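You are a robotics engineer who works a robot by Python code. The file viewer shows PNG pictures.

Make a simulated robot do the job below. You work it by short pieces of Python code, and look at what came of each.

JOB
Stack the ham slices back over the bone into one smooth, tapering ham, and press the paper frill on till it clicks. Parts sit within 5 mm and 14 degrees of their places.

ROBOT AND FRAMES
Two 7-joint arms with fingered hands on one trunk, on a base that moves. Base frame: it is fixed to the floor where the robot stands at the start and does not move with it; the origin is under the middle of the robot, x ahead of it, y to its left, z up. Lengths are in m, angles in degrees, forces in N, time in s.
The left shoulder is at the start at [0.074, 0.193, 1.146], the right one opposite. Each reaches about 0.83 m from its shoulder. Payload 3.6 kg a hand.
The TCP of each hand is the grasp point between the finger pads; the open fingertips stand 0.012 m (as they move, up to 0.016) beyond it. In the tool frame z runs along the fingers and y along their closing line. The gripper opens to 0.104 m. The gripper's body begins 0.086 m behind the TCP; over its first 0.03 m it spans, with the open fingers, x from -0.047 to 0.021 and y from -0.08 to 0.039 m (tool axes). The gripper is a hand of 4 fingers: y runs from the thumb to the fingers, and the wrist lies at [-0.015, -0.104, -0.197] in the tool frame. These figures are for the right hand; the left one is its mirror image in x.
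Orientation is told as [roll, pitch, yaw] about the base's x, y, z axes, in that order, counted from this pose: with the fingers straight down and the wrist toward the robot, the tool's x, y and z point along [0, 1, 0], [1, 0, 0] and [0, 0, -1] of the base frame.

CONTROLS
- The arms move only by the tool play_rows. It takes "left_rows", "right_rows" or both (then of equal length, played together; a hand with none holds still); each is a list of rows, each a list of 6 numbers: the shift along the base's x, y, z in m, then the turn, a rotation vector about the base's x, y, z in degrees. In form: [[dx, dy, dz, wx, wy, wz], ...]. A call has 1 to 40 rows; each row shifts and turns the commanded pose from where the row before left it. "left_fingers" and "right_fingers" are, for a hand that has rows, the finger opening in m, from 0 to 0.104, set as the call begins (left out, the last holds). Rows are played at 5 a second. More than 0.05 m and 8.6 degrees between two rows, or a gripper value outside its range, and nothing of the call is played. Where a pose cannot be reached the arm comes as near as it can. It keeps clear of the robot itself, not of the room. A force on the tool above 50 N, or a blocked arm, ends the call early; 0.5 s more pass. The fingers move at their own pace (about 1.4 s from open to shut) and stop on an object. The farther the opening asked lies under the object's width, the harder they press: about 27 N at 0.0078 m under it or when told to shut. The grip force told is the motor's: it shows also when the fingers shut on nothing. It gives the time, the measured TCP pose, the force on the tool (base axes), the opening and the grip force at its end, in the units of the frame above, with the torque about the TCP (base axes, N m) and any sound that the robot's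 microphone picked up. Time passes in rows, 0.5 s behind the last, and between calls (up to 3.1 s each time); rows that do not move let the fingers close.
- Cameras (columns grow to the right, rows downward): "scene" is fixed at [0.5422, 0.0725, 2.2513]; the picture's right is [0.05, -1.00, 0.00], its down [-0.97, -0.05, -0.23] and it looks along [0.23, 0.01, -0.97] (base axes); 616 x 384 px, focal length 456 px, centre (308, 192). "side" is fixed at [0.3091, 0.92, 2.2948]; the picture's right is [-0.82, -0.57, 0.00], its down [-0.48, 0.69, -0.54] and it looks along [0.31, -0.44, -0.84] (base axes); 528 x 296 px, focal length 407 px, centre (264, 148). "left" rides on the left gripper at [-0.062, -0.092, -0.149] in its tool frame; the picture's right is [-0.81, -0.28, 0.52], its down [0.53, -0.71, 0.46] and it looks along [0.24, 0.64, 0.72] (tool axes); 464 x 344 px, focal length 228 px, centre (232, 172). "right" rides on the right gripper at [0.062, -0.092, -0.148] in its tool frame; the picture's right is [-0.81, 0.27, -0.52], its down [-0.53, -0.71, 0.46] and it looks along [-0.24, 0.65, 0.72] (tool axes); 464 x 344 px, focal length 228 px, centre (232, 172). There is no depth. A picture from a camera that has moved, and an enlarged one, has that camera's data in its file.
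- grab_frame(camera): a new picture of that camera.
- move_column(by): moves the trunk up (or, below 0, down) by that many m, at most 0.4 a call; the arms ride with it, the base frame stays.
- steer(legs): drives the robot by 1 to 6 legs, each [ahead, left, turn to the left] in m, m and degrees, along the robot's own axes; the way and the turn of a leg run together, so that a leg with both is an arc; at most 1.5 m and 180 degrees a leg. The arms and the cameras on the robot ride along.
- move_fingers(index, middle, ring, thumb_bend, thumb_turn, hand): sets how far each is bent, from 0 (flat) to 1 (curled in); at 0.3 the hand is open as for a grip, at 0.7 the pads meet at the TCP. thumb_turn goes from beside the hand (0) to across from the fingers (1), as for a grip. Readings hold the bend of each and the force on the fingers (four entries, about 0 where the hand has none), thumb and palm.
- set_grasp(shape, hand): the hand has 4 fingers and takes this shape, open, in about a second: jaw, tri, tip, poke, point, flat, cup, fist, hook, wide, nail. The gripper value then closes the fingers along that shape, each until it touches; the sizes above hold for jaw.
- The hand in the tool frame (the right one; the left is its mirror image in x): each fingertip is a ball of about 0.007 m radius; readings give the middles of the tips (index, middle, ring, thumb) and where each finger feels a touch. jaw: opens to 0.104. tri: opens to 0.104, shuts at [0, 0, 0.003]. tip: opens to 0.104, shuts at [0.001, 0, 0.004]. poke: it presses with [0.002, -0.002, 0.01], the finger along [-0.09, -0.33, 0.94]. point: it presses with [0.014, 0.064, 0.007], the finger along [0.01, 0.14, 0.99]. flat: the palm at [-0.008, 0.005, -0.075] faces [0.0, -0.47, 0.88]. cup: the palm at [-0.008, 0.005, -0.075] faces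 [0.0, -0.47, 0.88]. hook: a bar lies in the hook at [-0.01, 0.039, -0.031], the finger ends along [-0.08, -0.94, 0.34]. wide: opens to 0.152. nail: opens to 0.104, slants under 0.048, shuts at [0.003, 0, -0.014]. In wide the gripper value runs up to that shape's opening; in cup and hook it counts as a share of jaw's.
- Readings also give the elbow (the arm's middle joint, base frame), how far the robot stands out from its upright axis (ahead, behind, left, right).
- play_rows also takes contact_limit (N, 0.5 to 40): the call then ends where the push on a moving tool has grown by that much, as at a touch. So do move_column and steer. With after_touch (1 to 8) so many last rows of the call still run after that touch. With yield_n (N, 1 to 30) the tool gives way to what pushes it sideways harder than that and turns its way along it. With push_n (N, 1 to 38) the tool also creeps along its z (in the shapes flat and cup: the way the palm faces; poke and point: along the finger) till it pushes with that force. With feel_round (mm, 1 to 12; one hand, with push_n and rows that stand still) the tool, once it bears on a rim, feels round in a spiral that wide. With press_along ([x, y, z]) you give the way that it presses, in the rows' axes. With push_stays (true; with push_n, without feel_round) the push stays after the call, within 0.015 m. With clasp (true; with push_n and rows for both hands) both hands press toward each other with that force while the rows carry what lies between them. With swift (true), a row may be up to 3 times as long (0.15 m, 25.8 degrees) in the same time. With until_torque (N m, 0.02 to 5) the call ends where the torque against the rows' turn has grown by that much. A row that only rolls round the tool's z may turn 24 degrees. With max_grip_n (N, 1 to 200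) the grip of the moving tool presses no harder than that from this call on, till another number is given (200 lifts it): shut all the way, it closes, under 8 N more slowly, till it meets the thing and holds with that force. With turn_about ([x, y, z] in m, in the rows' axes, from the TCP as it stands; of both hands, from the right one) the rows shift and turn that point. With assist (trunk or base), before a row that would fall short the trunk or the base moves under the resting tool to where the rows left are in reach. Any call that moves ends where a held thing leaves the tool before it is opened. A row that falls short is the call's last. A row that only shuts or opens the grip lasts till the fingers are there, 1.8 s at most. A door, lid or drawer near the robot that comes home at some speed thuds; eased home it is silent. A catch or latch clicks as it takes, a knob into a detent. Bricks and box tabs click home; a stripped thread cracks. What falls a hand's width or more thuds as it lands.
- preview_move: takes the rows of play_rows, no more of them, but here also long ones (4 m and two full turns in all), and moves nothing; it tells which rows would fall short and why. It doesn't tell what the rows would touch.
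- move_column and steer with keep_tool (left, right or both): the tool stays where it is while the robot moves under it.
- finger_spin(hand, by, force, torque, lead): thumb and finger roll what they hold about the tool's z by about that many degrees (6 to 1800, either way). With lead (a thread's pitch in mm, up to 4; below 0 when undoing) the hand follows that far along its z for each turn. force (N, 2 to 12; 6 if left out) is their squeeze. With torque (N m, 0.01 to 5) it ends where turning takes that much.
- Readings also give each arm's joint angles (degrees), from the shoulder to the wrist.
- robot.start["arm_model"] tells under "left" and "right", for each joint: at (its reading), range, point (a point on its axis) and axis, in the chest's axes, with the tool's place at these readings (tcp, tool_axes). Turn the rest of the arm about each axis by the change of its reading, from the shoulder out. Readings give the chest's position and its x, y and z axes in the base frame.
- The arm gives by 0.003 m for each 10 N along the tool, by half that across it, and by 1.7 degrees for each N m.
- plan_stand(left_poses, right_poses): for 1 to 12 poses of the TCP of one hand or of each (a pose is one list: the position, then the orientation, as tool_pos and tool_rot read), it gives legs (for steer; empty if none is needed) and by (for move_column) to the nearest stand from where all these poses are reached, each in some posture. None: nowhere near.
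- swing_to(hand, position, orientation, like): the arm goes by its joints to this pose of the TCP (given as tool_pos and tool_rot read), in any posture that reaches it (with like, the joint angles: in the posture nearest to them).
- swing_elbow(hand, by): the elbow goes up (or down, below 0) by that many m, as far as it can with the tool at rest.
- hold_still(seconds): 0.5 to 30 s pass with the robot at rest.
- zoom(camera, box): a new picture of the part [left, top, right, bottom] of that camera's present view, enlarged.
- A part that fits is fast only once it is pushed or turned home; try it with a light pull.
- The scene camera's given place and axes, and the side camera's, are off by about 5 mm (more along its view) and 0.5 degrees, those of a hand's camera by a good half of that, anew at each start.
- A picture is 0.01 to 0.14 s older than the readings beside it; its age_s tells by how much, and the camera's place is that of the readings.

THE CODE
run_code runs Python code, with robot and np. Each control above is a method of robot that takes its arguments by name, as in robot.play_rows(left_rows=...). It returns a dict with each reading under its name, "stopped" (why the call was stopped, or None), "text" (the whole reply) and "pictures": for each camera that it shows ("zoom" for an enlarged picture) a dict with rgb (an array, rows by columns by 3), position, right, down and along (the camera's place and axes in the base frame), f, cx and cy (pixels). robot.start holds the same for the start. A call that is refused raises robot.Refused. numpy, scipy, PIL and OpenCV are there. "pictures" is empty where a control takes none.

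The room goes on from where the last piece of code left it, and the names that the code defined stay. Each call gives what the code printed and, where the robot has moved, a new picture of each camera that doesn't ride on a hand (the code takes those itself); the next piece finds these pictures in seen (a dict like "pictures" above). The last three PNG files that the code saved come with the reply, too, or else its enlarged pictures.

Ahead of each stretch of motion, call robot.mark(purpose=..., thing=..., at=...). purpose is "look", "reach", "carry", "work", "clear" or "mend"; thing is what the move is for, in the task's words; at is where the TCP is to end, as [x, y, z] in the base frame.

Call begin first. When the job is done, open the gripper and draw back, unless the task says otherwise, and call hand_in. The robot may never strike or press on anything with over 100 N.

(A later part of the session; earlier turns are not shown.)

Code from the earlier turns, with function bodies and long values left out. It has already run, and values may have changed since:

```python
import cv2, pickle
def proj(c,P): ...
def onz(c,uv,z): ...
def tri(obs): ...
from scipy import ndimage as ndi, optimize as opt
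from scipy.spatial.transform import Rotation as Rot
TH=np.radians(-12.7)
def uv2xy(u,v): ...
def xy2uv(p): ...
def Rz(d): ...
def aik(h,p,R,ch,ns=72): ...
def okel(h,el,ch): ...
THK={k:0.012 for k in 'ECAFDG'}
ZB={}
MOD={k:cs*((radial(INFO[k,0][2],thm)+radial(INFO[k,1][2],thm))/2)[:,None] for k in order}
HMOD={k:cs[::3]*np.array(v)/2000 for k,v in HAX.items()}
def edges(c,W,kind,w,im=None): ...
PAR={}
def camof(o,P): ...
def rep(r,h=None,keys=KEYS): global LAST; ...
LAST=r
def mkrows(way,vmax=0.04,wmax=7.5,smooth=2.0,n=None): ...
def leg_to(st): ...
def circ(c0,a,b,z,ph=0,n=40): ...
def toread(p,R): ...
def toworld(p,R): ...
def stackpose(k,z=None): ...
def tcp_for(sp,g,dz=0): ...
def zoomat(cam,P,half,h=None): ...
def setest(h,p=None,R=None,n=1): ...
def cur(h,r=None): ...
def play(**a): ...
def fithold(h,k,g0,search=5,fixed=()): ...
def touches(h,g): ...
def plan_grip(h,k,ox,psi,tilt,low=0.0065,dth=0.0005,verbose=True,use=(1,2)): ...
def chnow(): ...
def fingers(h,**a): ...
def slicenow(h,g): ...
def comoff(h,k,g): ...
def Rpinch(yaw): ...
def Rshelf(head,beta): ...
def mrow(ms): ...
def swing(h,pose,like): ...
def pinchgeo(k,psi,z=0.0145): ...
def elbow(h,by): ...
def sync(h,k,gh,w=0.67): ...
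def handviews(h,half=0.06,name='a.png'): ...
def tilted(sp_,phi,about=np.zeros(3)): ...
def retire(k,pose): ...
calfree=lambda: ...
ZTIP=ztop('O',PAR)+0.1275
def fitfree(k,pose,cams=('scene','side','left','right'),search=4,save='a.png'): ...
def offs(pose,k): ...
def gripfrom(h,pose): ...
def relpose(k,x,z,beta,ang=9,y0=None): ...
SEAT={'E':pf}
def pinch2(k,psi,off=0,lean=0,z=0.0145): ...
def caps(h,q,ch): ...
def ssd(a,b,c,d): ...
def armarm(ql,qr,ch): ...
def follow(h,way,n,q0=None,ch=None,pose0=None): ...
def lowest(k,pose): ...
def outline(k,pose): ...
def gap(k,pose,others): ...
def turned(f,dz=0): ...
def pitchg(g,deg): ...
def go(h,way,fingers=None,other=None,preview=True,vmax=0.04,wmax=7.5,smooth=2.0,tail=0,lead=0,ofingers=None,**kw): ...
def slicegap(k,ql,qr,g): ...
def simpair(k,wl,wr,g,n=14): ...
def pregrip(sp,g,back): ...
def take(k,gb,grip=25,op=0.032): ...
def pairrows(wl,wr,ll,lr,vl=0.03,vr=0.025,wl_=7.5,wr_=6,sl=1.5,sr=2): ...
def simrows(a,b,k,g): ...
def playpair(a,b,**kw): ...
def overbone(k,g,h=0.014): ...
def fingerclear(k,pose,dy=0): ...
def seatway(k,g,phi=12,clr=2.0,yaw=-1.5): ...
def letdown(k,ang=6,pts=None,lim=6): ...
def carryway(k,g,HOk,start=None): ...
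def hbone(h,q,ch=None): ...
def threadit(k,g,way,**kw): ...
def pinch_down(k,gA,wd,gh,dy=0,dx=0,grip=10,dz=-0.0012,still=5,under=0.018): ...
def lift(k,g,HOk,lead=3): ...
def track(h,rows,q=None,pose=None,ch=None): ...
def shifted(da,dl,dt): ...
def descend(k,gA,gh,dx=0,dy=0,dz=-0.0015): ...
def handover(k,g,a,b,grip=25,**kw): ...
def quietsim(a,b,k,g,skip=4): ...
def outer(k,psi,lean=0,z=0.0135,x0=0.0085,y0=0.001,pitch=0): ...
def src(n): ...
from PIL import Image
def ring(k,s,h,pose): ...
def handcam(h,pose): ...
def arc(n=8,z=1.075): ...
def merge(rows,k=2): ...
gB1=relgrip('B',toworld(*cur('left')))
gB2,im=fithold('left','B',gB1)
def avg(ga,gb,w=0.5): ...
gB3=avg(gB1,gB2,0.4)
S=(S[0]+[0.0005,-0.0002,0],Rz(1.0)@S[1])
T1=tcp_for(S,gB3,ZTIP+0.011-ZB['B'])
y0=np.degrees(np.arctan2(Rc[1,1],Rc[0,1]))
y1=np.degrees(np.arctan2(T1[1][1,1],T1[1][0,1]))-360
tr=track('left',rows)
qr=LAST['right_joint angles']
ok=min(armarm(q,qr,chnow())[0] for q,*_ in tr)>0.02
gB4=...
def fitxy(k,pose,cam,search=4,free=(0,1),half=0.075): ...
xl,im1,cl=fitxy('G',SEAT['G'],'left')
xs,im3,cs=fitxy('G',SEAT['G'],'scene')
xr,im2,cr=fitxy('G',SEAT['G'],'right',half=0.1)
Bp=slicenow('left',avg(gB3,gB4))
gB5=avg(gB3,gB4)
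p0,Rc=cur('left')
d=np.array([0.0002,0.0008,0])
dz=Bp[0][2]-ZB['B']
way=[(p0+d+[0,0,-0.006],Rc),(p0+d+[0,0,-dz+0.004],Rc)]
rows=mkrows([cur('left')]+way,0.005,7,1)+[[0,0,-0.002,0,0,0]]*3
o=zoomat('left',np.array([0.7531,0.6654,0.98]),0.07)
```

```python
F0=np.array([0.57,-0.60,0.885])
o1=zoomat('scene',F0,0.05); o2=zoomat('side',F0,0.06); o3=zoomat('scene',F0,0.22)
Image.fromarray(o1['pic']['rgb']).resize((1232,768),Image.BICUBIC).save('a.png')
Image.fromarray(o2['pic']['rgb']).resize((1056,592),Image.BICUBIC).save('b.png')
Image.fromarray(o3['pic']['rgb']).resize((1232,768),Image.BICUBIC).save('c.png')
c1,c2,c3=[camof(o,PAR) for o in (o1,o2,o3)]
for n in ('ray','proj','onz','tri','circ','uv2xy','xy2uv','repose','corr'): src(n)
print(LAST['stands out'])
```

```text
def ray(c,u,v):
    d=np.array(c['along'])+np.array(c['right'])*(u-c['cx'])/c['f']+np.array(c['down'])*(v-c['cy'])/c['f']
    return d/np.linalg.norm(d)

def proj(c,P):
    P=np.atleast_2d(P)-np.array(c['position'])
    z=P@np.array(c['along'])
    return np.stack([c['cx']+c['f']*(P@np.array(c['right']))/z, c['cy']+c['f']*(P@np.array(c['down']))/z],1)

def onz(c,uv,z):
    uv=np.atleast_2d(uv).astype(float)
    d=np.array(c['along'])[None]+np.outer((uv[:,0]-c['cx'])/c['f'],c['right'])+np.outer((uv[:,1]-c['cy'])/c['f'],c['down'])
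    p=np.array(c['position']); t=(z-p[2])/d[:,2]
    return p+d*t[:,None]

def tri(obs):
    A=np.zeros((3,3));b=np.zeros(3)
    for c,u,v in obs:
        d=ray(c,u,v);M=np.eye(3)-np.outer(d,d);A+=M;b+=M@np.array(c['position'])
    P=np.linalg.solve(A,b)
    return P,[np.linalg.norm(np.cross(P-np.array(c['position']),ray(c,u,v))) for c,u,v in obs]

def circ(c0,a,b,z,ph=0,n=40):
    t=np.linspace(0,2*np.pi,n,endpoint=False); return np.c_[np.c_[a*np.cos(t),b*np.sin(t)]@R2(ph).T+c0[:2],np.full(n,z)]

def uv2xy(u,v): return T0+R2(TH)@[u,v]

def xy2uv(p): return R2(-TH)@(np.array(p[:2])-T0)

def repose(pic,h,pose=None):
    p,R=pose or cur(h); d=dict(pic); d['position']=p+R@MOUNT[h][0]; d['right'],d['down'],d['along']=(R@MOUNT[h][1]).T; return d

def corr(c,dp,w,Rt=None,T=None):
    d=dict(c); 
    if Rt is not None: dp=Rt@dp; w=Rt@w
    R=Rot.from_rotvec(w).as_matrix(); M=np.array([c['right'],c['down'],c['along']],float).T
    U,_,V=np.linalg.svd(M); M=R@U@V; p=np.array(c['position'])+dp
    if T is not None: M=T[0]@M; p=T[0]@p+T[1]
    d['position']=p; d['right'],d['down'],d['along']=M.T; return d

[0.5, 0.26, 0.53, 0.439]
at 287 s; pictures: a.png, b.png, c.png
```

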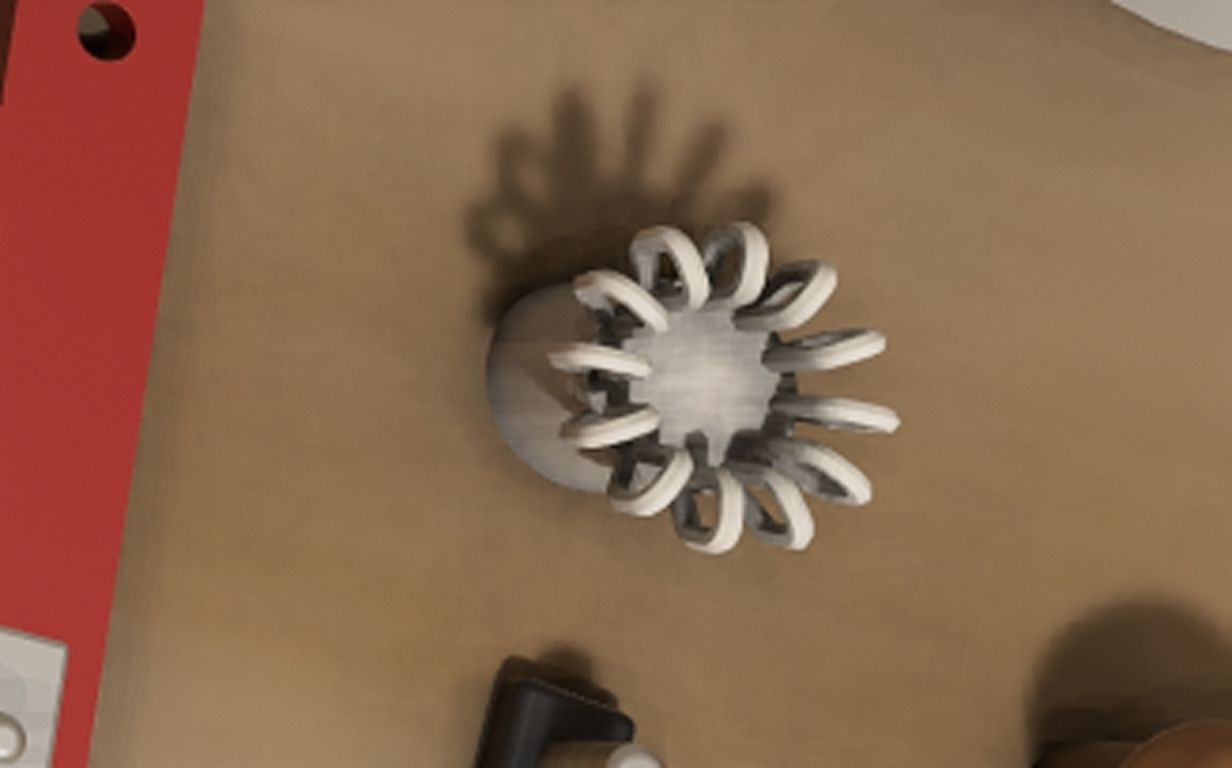

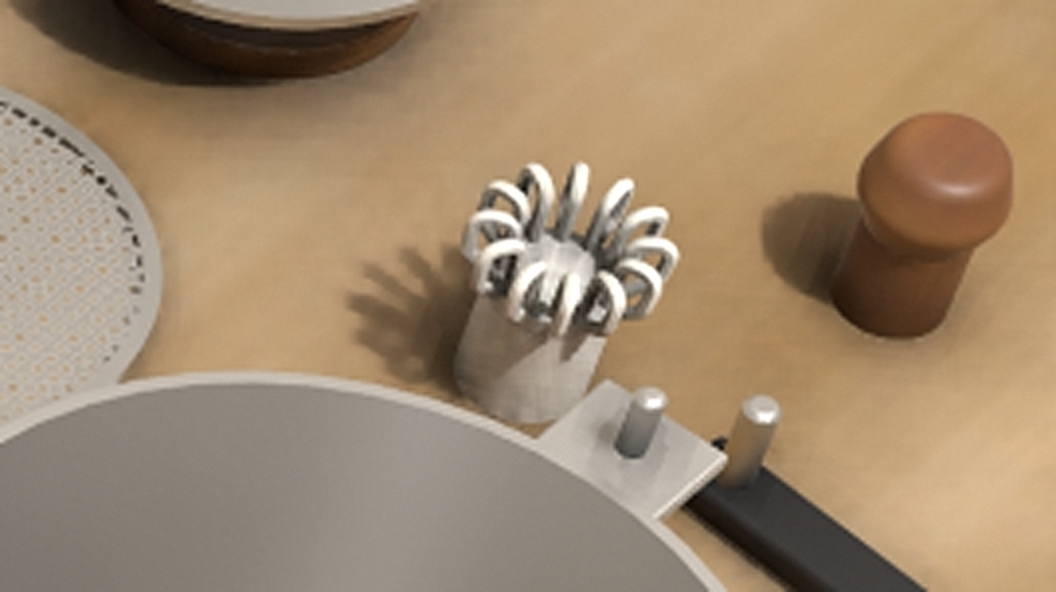

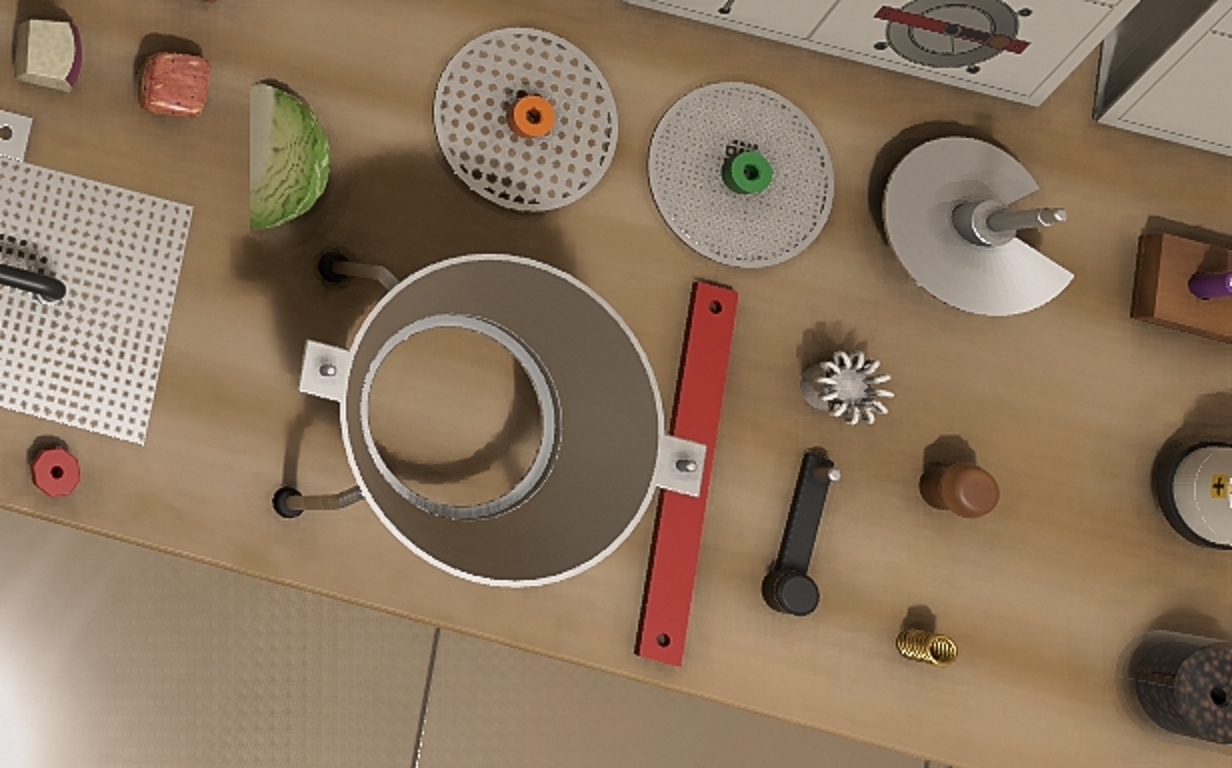

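```python
T0=np.array([0.666,0.786]); print(np.degrees(TH))
ZT=0.8593
print('base',onz(c1,[590/2,387/2],ZT),onz(c2,[525/2,372/2],ZT),tri([(c1,590/2,387/2),(c2,525/2,372/2)]))
print('top',tri([(c1,697/2,383/2),(c2,553/2,268/2)]))
print('crown',tri([(c1,730/2,388/2),(c2,568/2,232/2)]))
Fb=onz(c1,[590/2,387/2],ZT)[0]
ims=[]
for c in (c1,c2):
    im=cv2.resize(c['rgb'],None,fx=2,fy=2,interpolation=cv2.INTER_CUBIC)
    for rr,z,col in ((.0135,0,(0,255,0)),(.0135,.032,(255,0,0)),(.021,.043,(0,0,255))):
        for q in proj(c,circ(Fb,rr,rr,ZT+z))*2: cv2.circle(im,(int(q[0]),int(q[1])),2,col,-1)
    ims.append(im)
Image.fromarray(ims[0]).save('a.png');Image.fromarray(ims[1]).save('b.png')
print('pin top',tri([(c3,834/2,476/2),(c2,762/2,408/2)]))
print('knob top',tri([(c3,973/2,491/2),(c2,940/2,165/2)]))
print('mill pin top',tri([(c3,689/2,466/2),(c2,650/2,398/2)]))
for nm,px,z in (('crank hub',(795,592),0.885),('crank end',(818,452),0.865),('blade centre',(975,222),0.88),('blade edge',(990,316),0.88),('bar',(730,330),0.865),('mill centre',(503,420),0.975),('green',(745,175),.865),('spring',(910,645),.86)):
    p=onz(c3,np.array(px)/2,z)[0]; print(nm,p.round(3),(p-Fb).round(3),xy2uv(p).round(3))
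print(Fb,xy2uv(Fb),xy2uv(toworld(np.r_[LAST['robot x, y, heading'][:2],0],np.eye(3))[0]),xy2uv(PAR['O']))
```

```text
-12.7
base [[ 0.57024822 -0.60732552  0.8593    ]] [[ 0.56901571 -0.60907765  0.8593    ]] (array([ 0.56941235, -0.60658896,  0.86135243]), [np.float64(0.0008205963121657686), np.float64(0.0008205963121657756)])
top (array([ 0.57085006, -0.60611765,  0.89033192]), [np.float64(7.447335417238508e-05), np.float64(7.447335417264529e-05)])
crown (array([ 0.57027986, -0.60447294,  0.90205492]), [np.float64(0.000193416013274562), np.float64(0.00019341601327466746)])
pin top (array([ 0.52035474, -0.59594321,  0.88855684]), [np.float64(0.00011396334258141855), np.float64(0.000113963342581249)])
knob top (array([ 0.51681656, -0.66876173,  0.8987344 ]), [np.float64(3.9044870162300993e-05), np.float64(3.904487016230285e-05)])
mill pin top (array([ 0.52196083, -0.46668127,  0.99961566]), [np.float64(0.0005081154792001161), np.float64(0.0005081154791999811)])
crank hub [ 0.456 -0.572  0.885] [-0.115  0.035  0.026] [ 0.093 -1.371]
crank end [ 0.533 -0.599  0.865] [-0.037  0.008  0.006] [ 0.175 -1.38 ]
blade centre [ 0.67  -0.691  0.88 ] [ 0.099 -0.084  0.021] [ 0.328 -1.44 ]
blade edge [ 0.616 -0.696  0.88 ] [ 0.046 -0.089  0.021] [ 0.277 -1.457]
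bar [ 0.6   -0.551  0.865] [0.03  0.056 0.006] [ 0.229 -1.319]
mill centre [ 0.54  -0.378  0.975] [-0.03   0.229  0.116] [ 0.133 -1.164]
green [ 0.691 -0.564  0.865] [0.121 0.043 0.006] [ 0.321 -1.312]
spring [ 0.429 -0.648  0.86 ] [-0.141 -0.04   0.001] [ 0.084 -1.451]
[ 0.57024822 -0.60732552  0.8593    ] [ 0.21290816 -1.38028784] [-0.19046377 -0.32585198] [ 0.11145686 -0.09848207]
at 287 s; pictures: a.png, b.png
```

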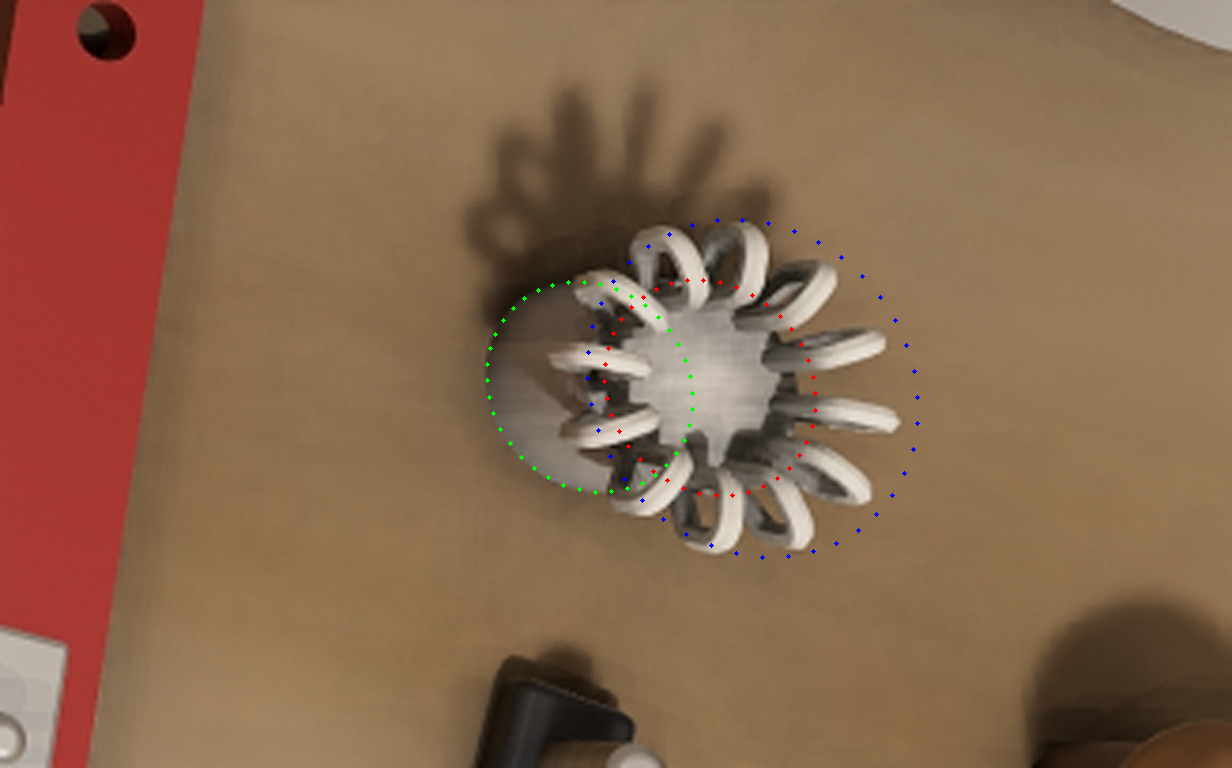

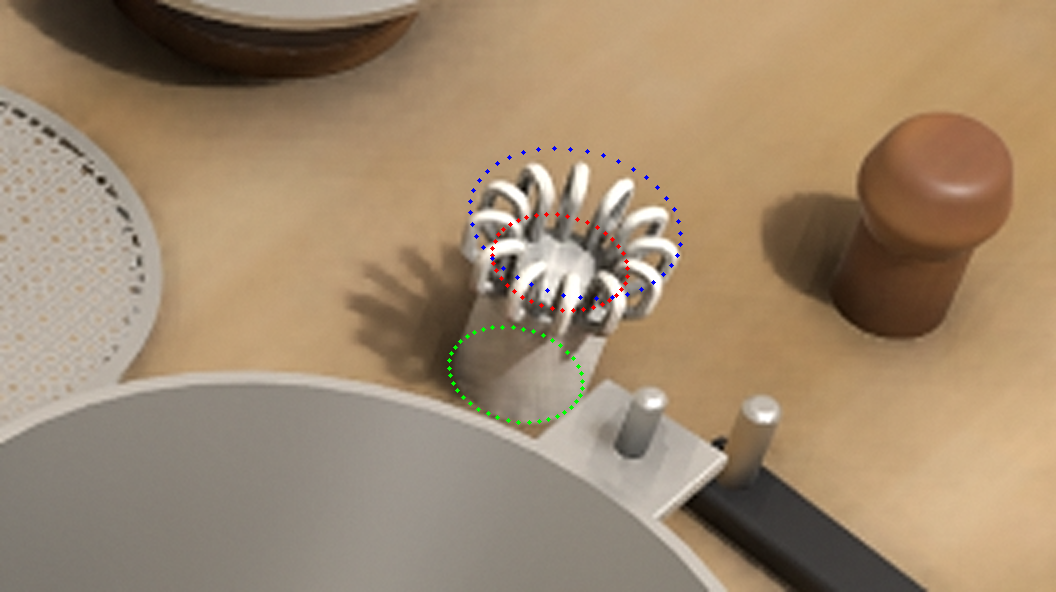

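```python
FR=np.array([0.5700,-0.6075,ZT])
b0=np.array(LAST['robot x, y, heading'])
def standch(u,v,hd=None):
    hd=b0[2] if hd is None else hd
    p=toread(np.r_[uv2xy(u,v),0],np.eye(3))[0]; d=Rz(-b0[2])@(p-np.r_[b0[:2],0])
    return shifted(d[0],d[1],hd-b0[2])+(np.r_[p[:2],hd],)
def best(h,p,R,ch):
    Q,el,mg=aik(h,p,R,ch,ns=180)
    if not len(Q): return None
    s=okel(h,el,ch)&(Q[:,0]>30); 
    if not s.any(): return None
    j=np.argmax(np.where(s,mg,-99)); return Q[j].round(0).tolist(),round(mg[j]),el[j].round(2).tolist()
for v in (-0.95,-1.05,-1.15):
    ch,_,st=standch(-0.24,v)
    for yaw in (20,30,-55):
        print(v,yaw,[best('right',*toread(FR+[0,0,z],Rpinch(yaw)),ch) for z in (0.016,0.21)])
print()
for v in (-0.12,-0.22,-0.32):
    ch,_,st=standch(-0.25,v)
    for yaw in (20,35,55):
        print(v,yaw,[best('right',*toread(np.r_[PAR['O'][:2],z],Rpinch(yaw)),ch) for z in (1.015,1.07)])
Image.fromarray(robot.start['pictures']['side']['rgb']).resize((1056,592),Image.LANCZOS).save('a.png')
```

```text
-0.95 20 [([71.0, 75.0, -69.0, 86.0, 106.0, -40.0, -42.0], 58, [0.22, -0.6, 1.17]), ([120.0, 82.0, -93.0, 94.0, 108.0, -62.0, -29.0], 50, [0.2, -0.6, 1.24])]
-0.95 30 [([54.0, 68.0, -42.0, 81.0, 102.0, -55.0, -54.0], 60, [0.23, -0.59, 1.13]), ([118.0, 79.0, -91.0, 89.0, 115.0, -66.0, -42.0], 49, [0.22, -0.6, 1.24])]
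-0.95 -55 [([51.0, 66.0, -45.0, 107.0, 30.0, -73.0, 78.0], 37, [0.23, -0.58, 1.12]), ([136.0, 76.0, -111.0, 115.0, 60.0, -81.0, 78.0], 29, [0.23, -0.6, 1.26])]
-1.05 20 [([46.0, 65.0, -37.0, 102.0, 74.0, -49.0, -15.0], 42, [0.2, -0.67, 1.11]), ([63.0, 66.0, -22.0, 110.0, 83.0, -79.0, -6.0], 34, [0.23, -0.69, 1.15])]
-1.05 30 [([48.0, 63.0, -37.0, 98.0, 84.0, -53.0, -31.0], 46, [0.21, -0.67, 1.1]), ([125.0, 76.0, -100.0, 106.0, 107.0, -58.0, -22.0], 38, [0.21, -0.7, 1.25])]
-1.05 -55 [([79.0, 61.0, -82.0, 115.0, 30.0, -82.0, 99.0], 29, [0.27, -0.68, 1.14]), ([145.0, 62.0, -123.0, 123.0, 64.0, -84.0, 99.0], 21, [0.27, -0.68, 1.31])]
-1.15 20 [([72.0, 63.0, -72.0, 112.0, 58.0, -44.0, 15.0], 32, [0.23, -0.78, 1.13]), ([84.0, 63.0, -50.0, 120.0, 78.0, -73.0, 14.0], 24, [0.25, -0.79, 1.18])]
-1.15 30 [([70.0, 62.0, -68.0, 108.0, 70.0, -44.0, -5.0], 36, [0.23, -0.78, 1.13]), ([84.0, 63.0, -49.0, 116.0, 85.0, -72.0, 0.0], 28, [0.25, -0.78, 1.17])]
-1.15 -55 [([108.0, 43.0, -117.0, 117.0, 40.0, -84.0, 125.0], 27, [0.36, -0.74, 1.2]), ([148.0, 42.0, -126.0, 125.0, 72.0, -83.0, 118.0], 19, [0.33, -0.73, 1.37])]

-0.12 20 [([118.0, 25.0, -100.0, 134.0, 52.0, -71.0, 80.0], 10, [0.64, 0.33, 1.26]), ([122.0, 26.0, -91.0, 134.0, 63.0, -75.0, 76.0], 10, [0.63, 0.33, 1.28])]
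-0.12 35 [([116.0, 30.0, -99.0, 132.0, 57.0, -61.0, 60.0], 12, [0.62, 0.32, 1.25]), ([119.0, 30.0, -90.0, 132.0, 68.0, -65.0, 56.0], 12, [0.62, 0.31, 1.27])]
-0.12 55 [([113.0, 33.0, -96.0, 127.0, 72.0, -51.0, 28.0], 17, [0.61, 0.3, 1.24]), ([117.0, 33.0, -88.0, 127.0, 81.0, -57.0, 25.0], 17, [0.61, 0.3, 1.26])]
-0.22 20 [([119.0, 5.0, -99.0, 120.0, 54.0, -73.0, 86.0], 24, [0.67, 0.34, 1.27]), ([124.0, 6.0, -92.0, 120.0, 63.0, -76.0, 82.0], 24, [0.66, 0.33, 1.3])]
-0.22 35 [([118.0, 9.0, -99.0, 120.0, 57.0, -63.0, 68.0], 24, [0.66, 0.31, 1.26]), ([122.0, 10.0, -92.0, 119.0, 66.0, -66.0, 65.0], 25, [0.66, 0.31, 1.29])]
-0.22 55 [([115.0, 13.0, -97.0, 116.0, 68.0, -52.0, 39.0], 28, [0.65, 0.29, 1.25]), ([120.0, 14.0, -91.0, 115.0, 77.0, -56.0, 36.0], 29, [0.65, 0.29, 1.28])]
-0.32 20 [None, None]
-0.32 35 [None, None]
-0.32 55 [None, None]
at 287 s; pictures: a.png
```

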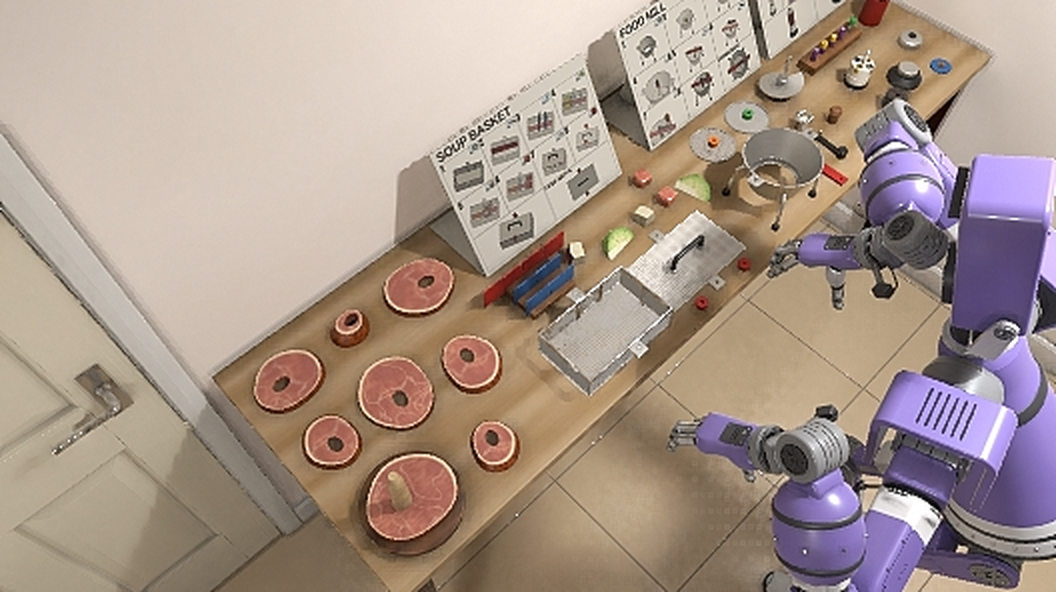

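```python
print(robot.start['stands out'])
def best2(h,p,R,ch,sg=1):
    Q,el,mg=aik(h,p,R,ch,ns=180)
    if not len(Q): return None
    s=okel(h,el,ch)&(Q[:,0]>30)&(Q[:,5]*sg>0)
    if not s.any(): return None
    j=np.argmax(np.where(s,mg,-99)); return Q[j].round(0).tolist(),round(mg[j]),el[j].round(2).tolist()
for u,v in ((-0.26,-0.9),(-0.26,-0.98)):
    ch,_,st=standch(u,v)
    for yaw in (-50,-65):
        print(u,v,yaw,[best2('right',*toread(FR+[0,0,z],Rpinch(yaw)),ch) for z in (0.016,0.21)])
print()
for u,v,hd in ((-0.30,-0.2,-17),(-0.36,-0.12,-17),(-0.30,-0.25,0),(-0.30,-0.3,15),(-0.28,-0.38,25)):
    ch,_,st=standch(u,v,hd)
    for yaw in (-25,-5,15):
        print(u,v,hd,'rel yaw',yaw,[best2('right',*toread(np.r_[PAR['O'][:2],z],Rpinch(yaw+hd)),ch) for z in (1.015,1.07)])
o=zoomat('scene',np.array([0.5,0.45,0.4]),0.4); cb=camof(o,PAR); im=cv2.resize(cb['rgb'],None,fx=2,fy=2)
bw=toworld(np.r_[b0[:2],0],np.eye(3))[0]
for rr,z,col in ((.3,.1,(0,255,0)),(.3,.5,(255,0,0))):
    for q in proj(cb,circ(bw,rr,rr,z,n=90))*2: cv2.circle(im,(int(q[0]),int(q[1])),2,col,-1)
Image.fromarray(im).save('a.png')
c0=camof(dict(cam='side',pic=robot.start['pictures']['side']),PAR); im=cv2.resize(c0['rgb'],None,fx=2,fy=2)
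for rr,z,col in ((.3,.1,(0,255,0)),(.3,.5,(255,0,0))):
    for q in proj(c0,circ(np.zeros(3),rr,rr,z,n=90))*2: cv2.circle(im,(int(q[0]),int(q[1])),2,col,-1)
Image.fromarray(im).save('b.png')
```

```text
[0.433, 0.265, 0.57, 0.309]
-0.26 -0.9 -50 [([111.0, 71.0, -119.0, 97.0, -138.0, 48.0, -94.0], 26, [0.25, -0.55, 1.22]), ([129.0, 78.0, -104.0, 104.0, -118.0, 73.0, -118.0], 40, [0.21, -0.55, 1.25])]
-0.26 -0.9 -65 [([109.0, 67.0, -117.0, 96.0, -137.0, 60.0, -81.0], 27, [0.27, -0.54, 1.21]), ([136.0, 73.0, -113.0, 104.0, -120.0, 81.0, -100.0], 34, [0.23, -0.55, 1.27])]
-0.26 -0.98 -50 [([114.0, 64.0, -124.0, 106.0, -142.0, 58.0, -80.0], 22, [0.27, -0.62, 1.22]), ([136.0, 72.0, -112.0, 114.0, -119.0, 78.0, -102.0], 30, [0.23, -0.62, 1.27])]
-0.26 -0.98 -65 [([112.0, 60.0, -120.0, 105.0, -138.0, 69.0, -68.0], 26, [0.29, -0.61, 1.22]), ([138.0, 66.0, -116.0, 112.0, -118.0, 86.0, -86.0], 29, [0.25, -0.62, 1.29])]

-0.3 -0.2 -17 rel yaw -25 [None, None]
-0.3 -0.2 -17 rel yaw -5 [([111.0, -2.0, -93.0, 107.0, -126.0, 102.0, -69.0], 13, [0.64, 0.41, 1.23]), ([125.0, -2.0, -94.0, 107.0, -112.0, 96.0, -67.0], 19, [0.63, 0.41, 1.3])]
-0.3 -0.2 -17 rel yaw 15 [([114.0, 4.0, -96.0, 113.0, -127.0, 87.0, -84.0], 27, [0.63, 0.37, 1.24]), ([122.0, 5.0, -92.0, 112.0, -118.0, 87.0, -86.0], 28, [0.62, 0.37, 1.29])]
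-0.36 -0.12 -17 rel yaw -25 [([128.0, 3.0, -110.0, 102.0, -109.0, 89.0, -55.0], 26, [0.58, 0.47, 1.31]), ([136.0, 3.0, -108.0, 102.0, -101.0, 89.0, -58.0], 26, [0.56, 0.47, 1.35])]
-0.36 -0.12 -17 rel yaw -5 [([126.0, 10.0, -108.0, 109.0, -118.0, 81.0, -71.0], 33, [0.57, 0.43, 1.3]), ([134.0, 11.0, -106.0, 109.0, -110.0, 81.0, -74.0], 34, [0.55, 0.43, 1.34])]
-0.36 -0.12 -17 rel yaw 15 [([113.0, 19.0, -95.0, 113.0, -128.0, 79.0, -97.0], 31, [0.55, 0.39, 1.24]), ([117.0, 19.0, -89.0, 112.0, -121.0, 83.0, -100.0], 32, [0.55, 0.39, 1.26])]
-0.3 -0.25 0 rel yaw -25 [([130.0, 2.0, -110.0, 108.0, -107.0, 90.0, -48.0], 25, [0.67, 0.43, 1.32]), ([139.0, 3.0, -108.0, 108.0, -99.0, 89.0, -52.0], 26, [0.66, 0.43, 1.37])]
-0.3 -0.25 0 rel yaw -5 [([136.0, 6.0, -116.0, 115.0, -113.0, 74.0, -60.0], 29, [0.67, 0.41, 1.35]), ([140.0, 9.0, -109.0, 115.0, -106.0, 78.0, -67.0], 29, [0.66, 0.39, 1.37])]
-0.3 -0.25 0 rel yaw 15 [([115.0, 19.0, -97.0, 119.0, -128.0, 81.0, -90.0], 25, [0.68, 0.34, 1.25]), ([119.0, 19.0, -90.0, 119.0, -120.0, 85.0, -94.0], 25, [0.68, 0.34, 1.27])]
-0.3 -0.3 15 rel yaw -25 [([135.0, 13.0, -117.0, 115.0, -109.0, 83.0, -52.0], 29, [0.7, 0.42, 1.34]), ([141.0, 15.0, -113.0, 115.0, -102.0, 84.0, -57.0], 29, [0.69, 0.41, 1.37])]
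-0.3 -0.3 15 rel yaw -5 [([113.0, 26.0, -96.0, 121.0, -128.0, 92.0, -79.0], 23, [0.72, 0.36, 1.24]), ([145.0, 20.0, -118.0, 121.0, -108.0, 70.0, -71.0], 23, [0.68, 0.38, 1.39])]
-0.3 -0.3 15 rel yaw 15 [([112.0, 33.0, -94.0, 123.0, -129.0, 78.0, -100.0], 21, [0.72, 0.32, 1.23]), ([115.0, 33.0, -87.0, 123.0, -121.0, 83.0, -104.0], 21, [0.72, 0.32, 1.25])]
-0.28 -0.38 25 rel yaw -25 [([131.0, 15.0, -115.0, 111.0, -112.0, 84.0, -57.0], 31, [0.73, 0.4, 1.32]), ([139.0, 15.0, -113.0, 111.0, -103.0, 84.0, -61.0], 31, [0.72, 0.39, 1.36])]
-0.28 -0.38 25 rel yaw -5 [([134.0, 21.0, -118.0, 116.0, -118.0, 71.0, -72.0], 28, [0.74, 0.37, 1.33]), ([142.0, 21.0, -116.0, 116.0, -109.0, 71.0, -76.0], 28, [0.72, 0.36, 1.37])]
-0.28 -0.38 25 rel yaw 15 [([110.0, 33.0, -92.0, 118.0, -128.0, 76.0, -105.0], 26, [0.76, 0.31, 1.22]), ([114.0, 33.0, -86.0, 118.0, -121.0, 81.0, -109.0], 26, [0.76, 0.31, 1.25])]
at 287 s; pictures: a.png, b.png
```

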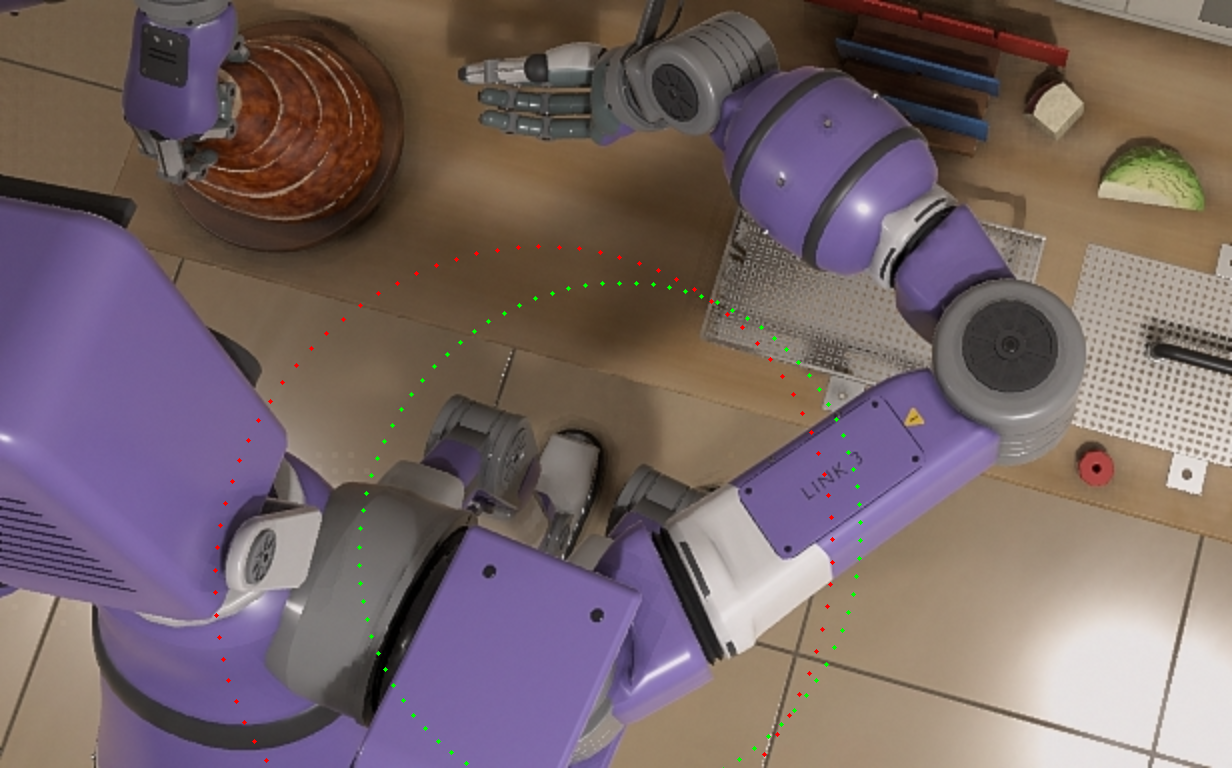

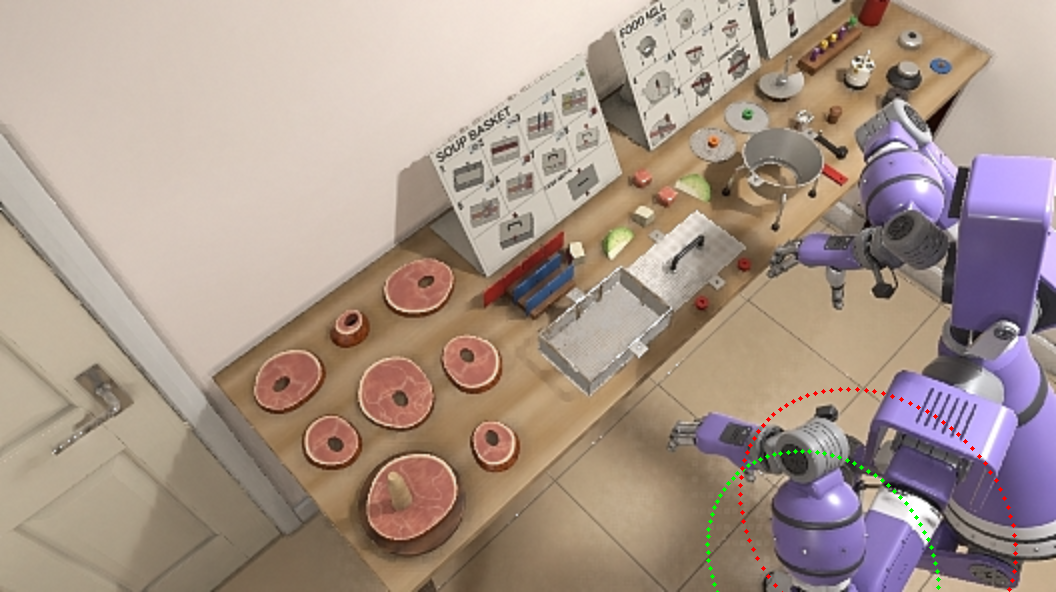

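```python
def rel(x,y,z,yaw,b=None):
    b=np.array(LAST['robot x, y, heading']) if b is None else b
    return np.r_[b[:2],0]+Rz(b[2])@[x,y,z],Rpinch(b[2]+yaw)
pl,Rl=cur('left'); pr,Rr=cur('right')
PL=rel(0.40,0.32,1.09,-95); PR=rel(0.49,-0.41,1.07,-58)
wl=[(pl+[0,0,0.068],Rl),PL]; wr=[PR]
a,b=pairrows(wl,wr,3,0,vl=0.025,vr=0.03,wl_=8,wr_=5,sl=2,sr=2.5)
tl=track('left',a); tr=track('right',b); print(len(a))
for x,y in list(zip(tl,tr))[::2]: print(x[0].round(0),round(x[1]),x[2].round(3),'|',y[0].round(0),round(y[1]),y[2].round(3),min(min(c[1][2],c[2][2])-c[3] for c in caps('right',y[0],chnow())).round(3),max(max(xy2uv(c[1])[0],xy2uv(c[2])[0])+c[3] for c in caps('right',y[0],chnow())).round(3))
print(robot.preview_move(left_rows=a,right_rows=b)['text'])
```

```text
20
[ 115.   65. -103.  122.  118.  -99. -118.] 16 [0.754 0.662 0.99 ] | [ 98.  42. -96. 110. -67.  48. -57.] 34 [0.785 0.454 0.986] 0.947 0.321
[ 115.   65. -103.  122.  118.  -99. -118.] 16 [0.754 0.662 0.99 ] | [103.  46. -96. 112. -69.  54. -56.] 32 [0.782 0.413 0.994] 0.96 0.324
[ 120.   65. -104.  123.  122. -101. -117.] 14 [0.754 0.662 1.015] | [108.  51. -96. 113. -72.  64. -56.] 31 [0.779 0.356 1.003] 0.973 0.326
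[ 129.   65. -107.  121.  129. -103. -115.] 12 [0.759 0.663 1.055] | [114.  54. -97. 113. -76.  72. -58.] 31 [0.776 0.302 1.013] 0.985 0.327
[ 135.   68. -112.  115.  132. -100. -111.] 15 [0.783 0.67  1.065] | [119.  58. -99. 113. -80.  79. -61.] 31 [0.773 0.245 1.023] 0.998 0.327
[ 132.   71. -108.  109.  133.  -99. -103.] 16 [0.809 0.677 1.071] | [ 125.   60. -103.  113.  -85.   84.  -65.] 31 [0.77  0.19  1.032] 1.01 0.325
[ 131.   74. -105.  104.  133.  -96.  -94.] 19 [0.836 0.685 1.077] | [ 132.   63. -109.  112.  -92.   87.  -69.] 28 [0.766 0.134 1.042] 1.022 0.322
[ 131.   76. -104.  100.  132.  -91.  -85.] 24 [0.861 0.692 1.084] | [ 131.   66. -107.  112. -101.   92.  -75.] 23 [0.763 0.079 1.052] 1.032 0.319
[ 132.   78. -104.   98.  131.  -86.  -77.] 29 [0.884 0.698 1.089] | [ 130.   69. -105.  111. -112.   94.  -81.] 21 [0.76  0.022 1.062] 1.043 0.316
[ 132.   78. -104.   98.  131.  -86.  -75.] 29 [0.887 0.699 1.09 ] | [ 128.   72. -103.  110. -120.   94.  -85.] 21 [ 0.758 -0.019  1.069] 1.051 0.314
every row is in reach
left fingertips at the last pose, as now bent (base frame): [[0.864, 0.666, 1.086], [0.881, 0.66, 1.086], [0.912, 0.693, 1.154], [0.902, 0.736, 1.086]]
right fingertips at the last pose, as now bent (base frame): [[0.767, -0.034, 1.066], [0.75, -0.036, 1.066], [0.733, -0.038, 1.07], [0.749, 0.004, 1.067]]
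at 287 s; pictures: scene, side
```

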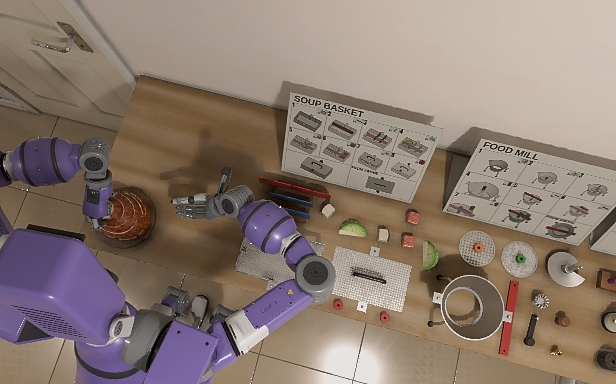

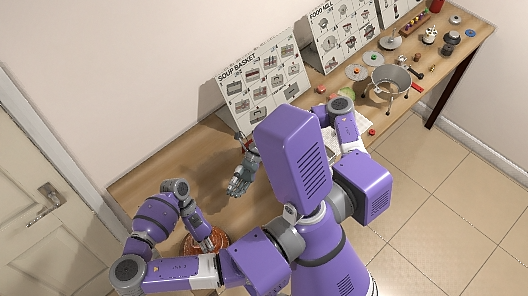

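```python
robot.mark(purpose='clear',thing='end slice of the ham',at=[float(x) for x in PL[0]])
r=playpair(a,b,left_fingers=0.085)
SEAT['B']=fitfree('B',stackpose('B'),cams=('scene','side','left'),search=4,save='a.png'); print(offs(SEAT['B'],'B'))
```

```text
t 291.0 stopped: None
left tool_pos [0.8854, 0.7, 1.089]; tool_rot [0.2, 0.0, -112.4]; contact_force [0.6, 0.2, -0.2]; ft_torque [0.02, -0.05, -0.01]; gripper_width 0.0859; grasp_force 0.1; bend [0.38, 0.38, 0.95, 0.37, 0.98]; finger forces [0.0, 0.0, 0.0, 0.0, 0.0, 0.0]; fingertips [[-0.0094, 0.049, 0.0045], [0.0098, 0.0502, 0.0035], [0.0251, -0.0071, -0.0563], [0.0005, -0.0503, 0.003]]; joint angles [119.7, 78.1, -90.6, 97.4, 128.4, -87.3, -74.3]; elbow [0.695, 0.934, 1.2509]
right tool_pos [0.7583, -0.0253, 1.0698]; tool_rot [0.1, 0.2, -75.1]; contact_force [-0.1, 0.3, 0.1]; ft_torque [0.0, 0.01, -0.04]; gripper_width 0.0272; grasp_force 0.0; bend [0.68, 0.7, 0.7, 0.58, 1.0]; finger forces [0.0, 0.0, 0.1, 0.0, 0.0, 0.0]; fingertips [[0.0071, 0.0114, 0.0041], [-0.0102, 0.008, 0.0046], [-0.0271, 0.0057, 0.0002], [-0.0014, -0.0306, 0.0033]]; joint angles [129.1, 71.8, -105.2, 109.6, -121.0, 92.7, -85.7]; elbow [0.4373, -0.0023, 1.2685]
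base [0.4106, 0.512, -17.2] chest [0.4417, 0.5007, 1.2437] {"left joints allow a turn about the tool's z of": [120.0, -220.0], "right joints allow a turn about the tool's z of": [130.0, -60.0]}
arm-bone 0.229
free B shift [0.2 0.7 0.5] [0.1 0.  0.9] [('scene', 'top', 91, 0.12), ('scene', 'hole', 26, 0.26), ('side', 'top', 81, 0.09), ('side', 'hole', 32, 0.19), ('left', 'top', 75, 0.23), ('left', 'hole', 23, 0.31)]
('off bone mm', array([-0.8,  0.1,  0.5]), 'rot', array([0.1, 0. , 0.9]))
at 291 s; pictures: scene, side, a.png
```

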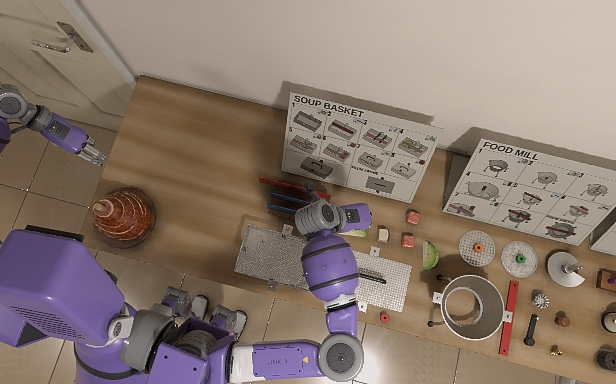

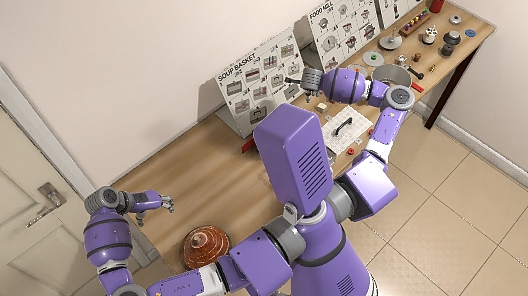

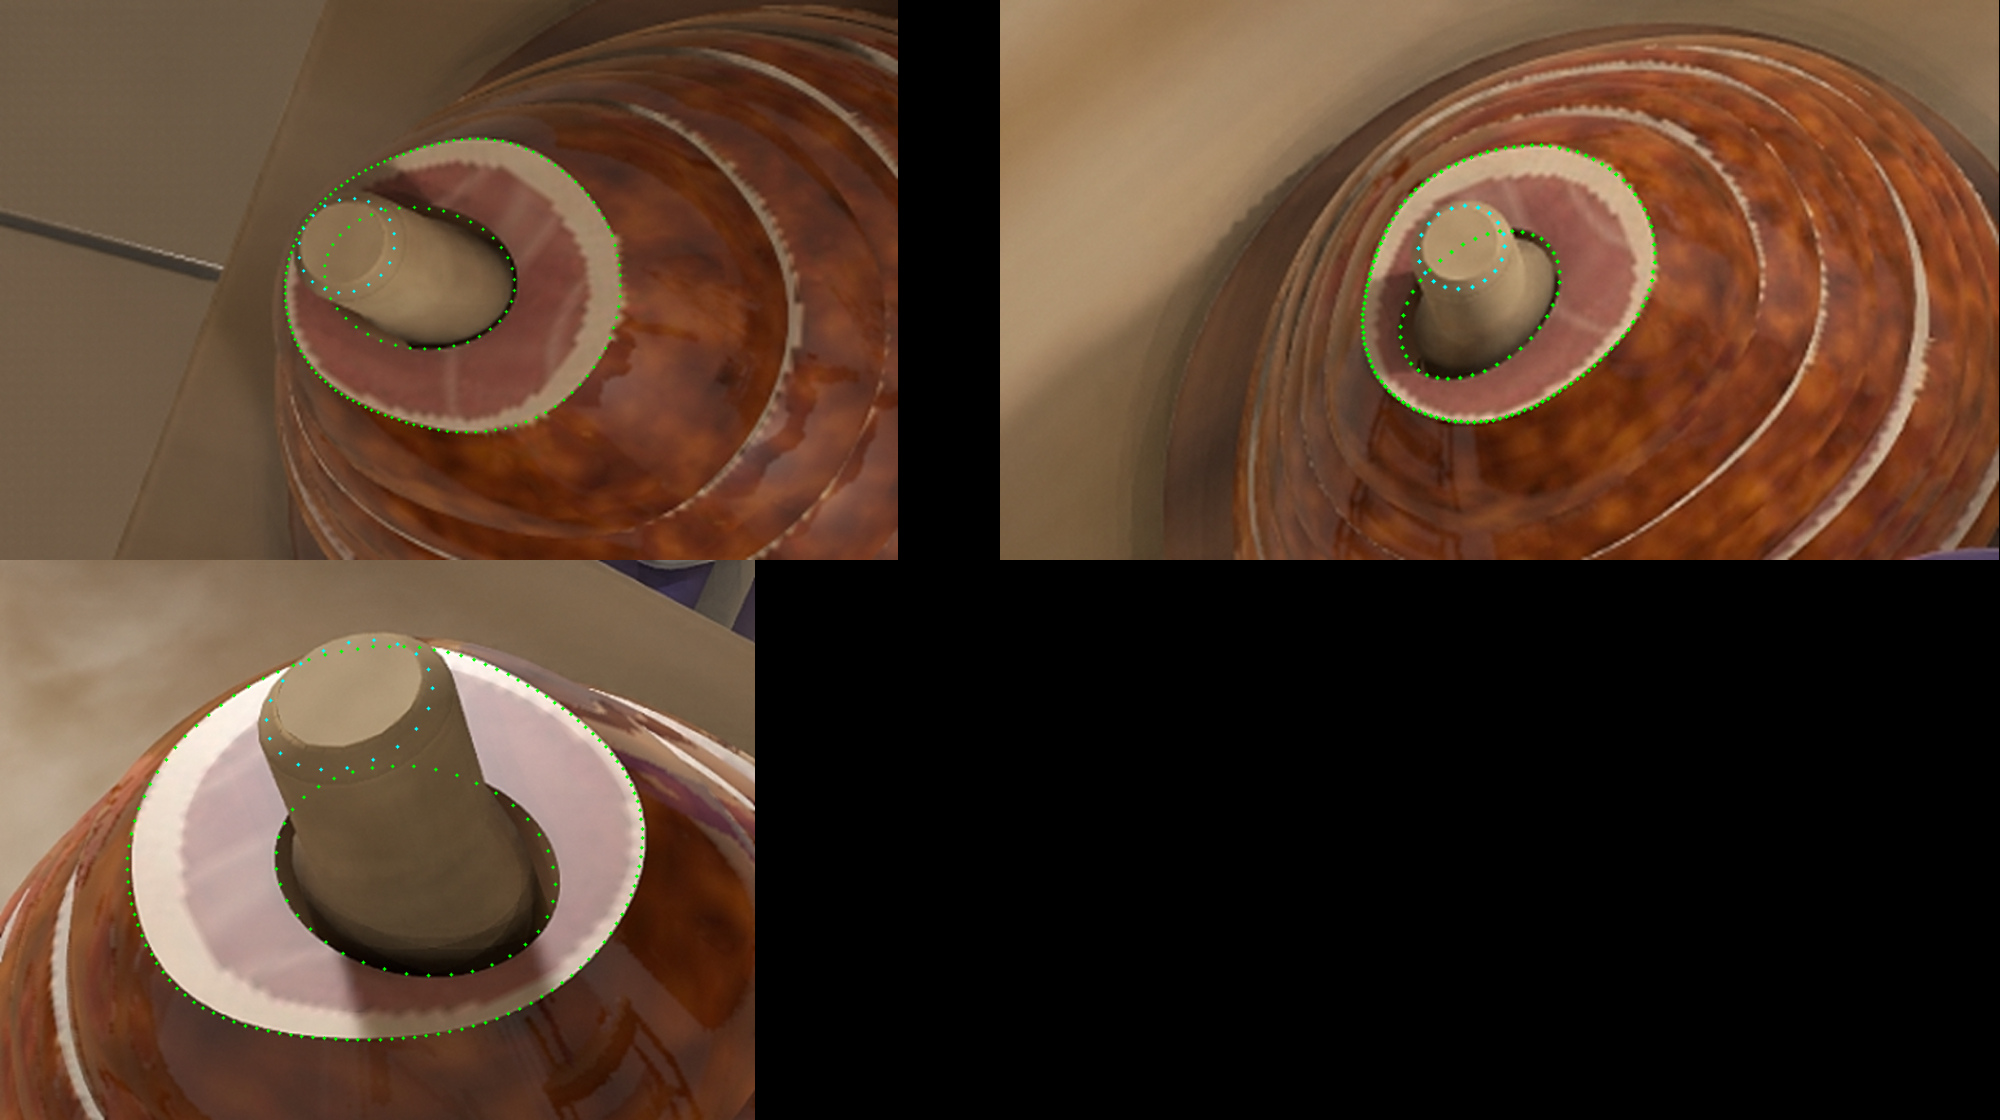

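```python
knobtop=tri([(camof(dict(cam='scene',pic=robot.grab_frame(camera='scene')['pictures']['scene']),PAR),0,0)]*1+[(c2,0,0)]) if False else None
d=toread(FR,np.eye(3))[0][:2]-cur('right')[0][:2]; b1=np.array(LAST['robot x, y, heading']); st=[*(b1[:2]+d),b1[2]]
leg=leg_to(st); print(leg,xy2uv(toworld(np.r_[st[:2],0],np.eye(3))[0]))
robot.mark(purpose='reach',thing='paper frill',at=[float(x) for x in toread(FR+[0,0,0.015],np.eye(3))[0]])
r=robot.steer(legs=[leg]); rep(r); setest('left'); setest('right')
print(r['text'][:300])
Image.fromarray(robot.grab_frame(camera='right')['pictures']['right']['rgb']).resize((928,688),Image.BICUBIC).save('a.png')
```

```text
[0.0027645152574154275, -0.6057329089313026, 0.0] [-0.24013626 -0.92955111]
t 296.5 stopped: None
left tool_pos [0.7043, 0.1143, 1.0896]; tool_rot [0.0, 0.0, -112.0]; contact_force [0.8, 0.2, -0.6]; ft_torque [0.06, -0.01, 0.02]; gripper_width 0.0859; grasp_force 0.2; bend [0.38, 0.38, 0.95, 0.37, 0.98]; finger forces [0.0, 0.0, 0.1, 0.0, 0.0, 0.1]; fingertips [[-0.0094, 0.049, 0.0045], [0.0098, 0.0502, 0.0035], [0.0251, -0.0071, -0.0563], [0.0005, -0.0503, 0.003]]; joint angles [119.7, 78.1, -90.6, 97.5, 128.4, -87.3, -74.3]; elbow [0.5105, 0.3526, 1.249]
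right tool_pos [0.5815, -0.6116, 1.0691]; tool_rot [0.0, 0.1, -74.9]; contact_force [0.1, -0.2, -0.7]; ft_torque [0.05, -0.02, 0.0]; gripper_width 0.0272; grasp_force 0.1; bend [0.68, 0.7, 0.7, 0.58, 1.0]; finger forces [0.0, 0.0, 0.0, 0.1, 0.0, 0.0]; fingertips [[0.0071, 0.0114, 0.0041], [-0.0102, 0.008, 0.0046], [-0.0271, 0.0057, 0.0002], [-0.0014, -0.0306, 0.0033]]; joint angles [129.0, 71.6, -105.2, 109.4, -121.0, 92.6, -85.7]; elbow [0.2581, -0.5843, 1.2646]
base [0.2295, -0.0769, -16.8] chest [0.2617, -0.0874, 1.2433] {}
time: 296.5
left_tool_pos: [0.7043, 0.1143, 1.0896]
left_tool_rot: [0.0, 0.0, -112.0]
left_contact_force: [0.8, 0.2, -0.6]
left_ft_torque: [0.06, -0.01, 0.02]
left_gripper_width: 0.0859
left_grasp_force: 0.2
left_shape: tri
left_bend: [0.38, 0.38, 0.95, 0.37, 0.98]
left_finger forces: [0.0, 0.0, 0.1
at 297 s; pictures: scene, side, a.png
```

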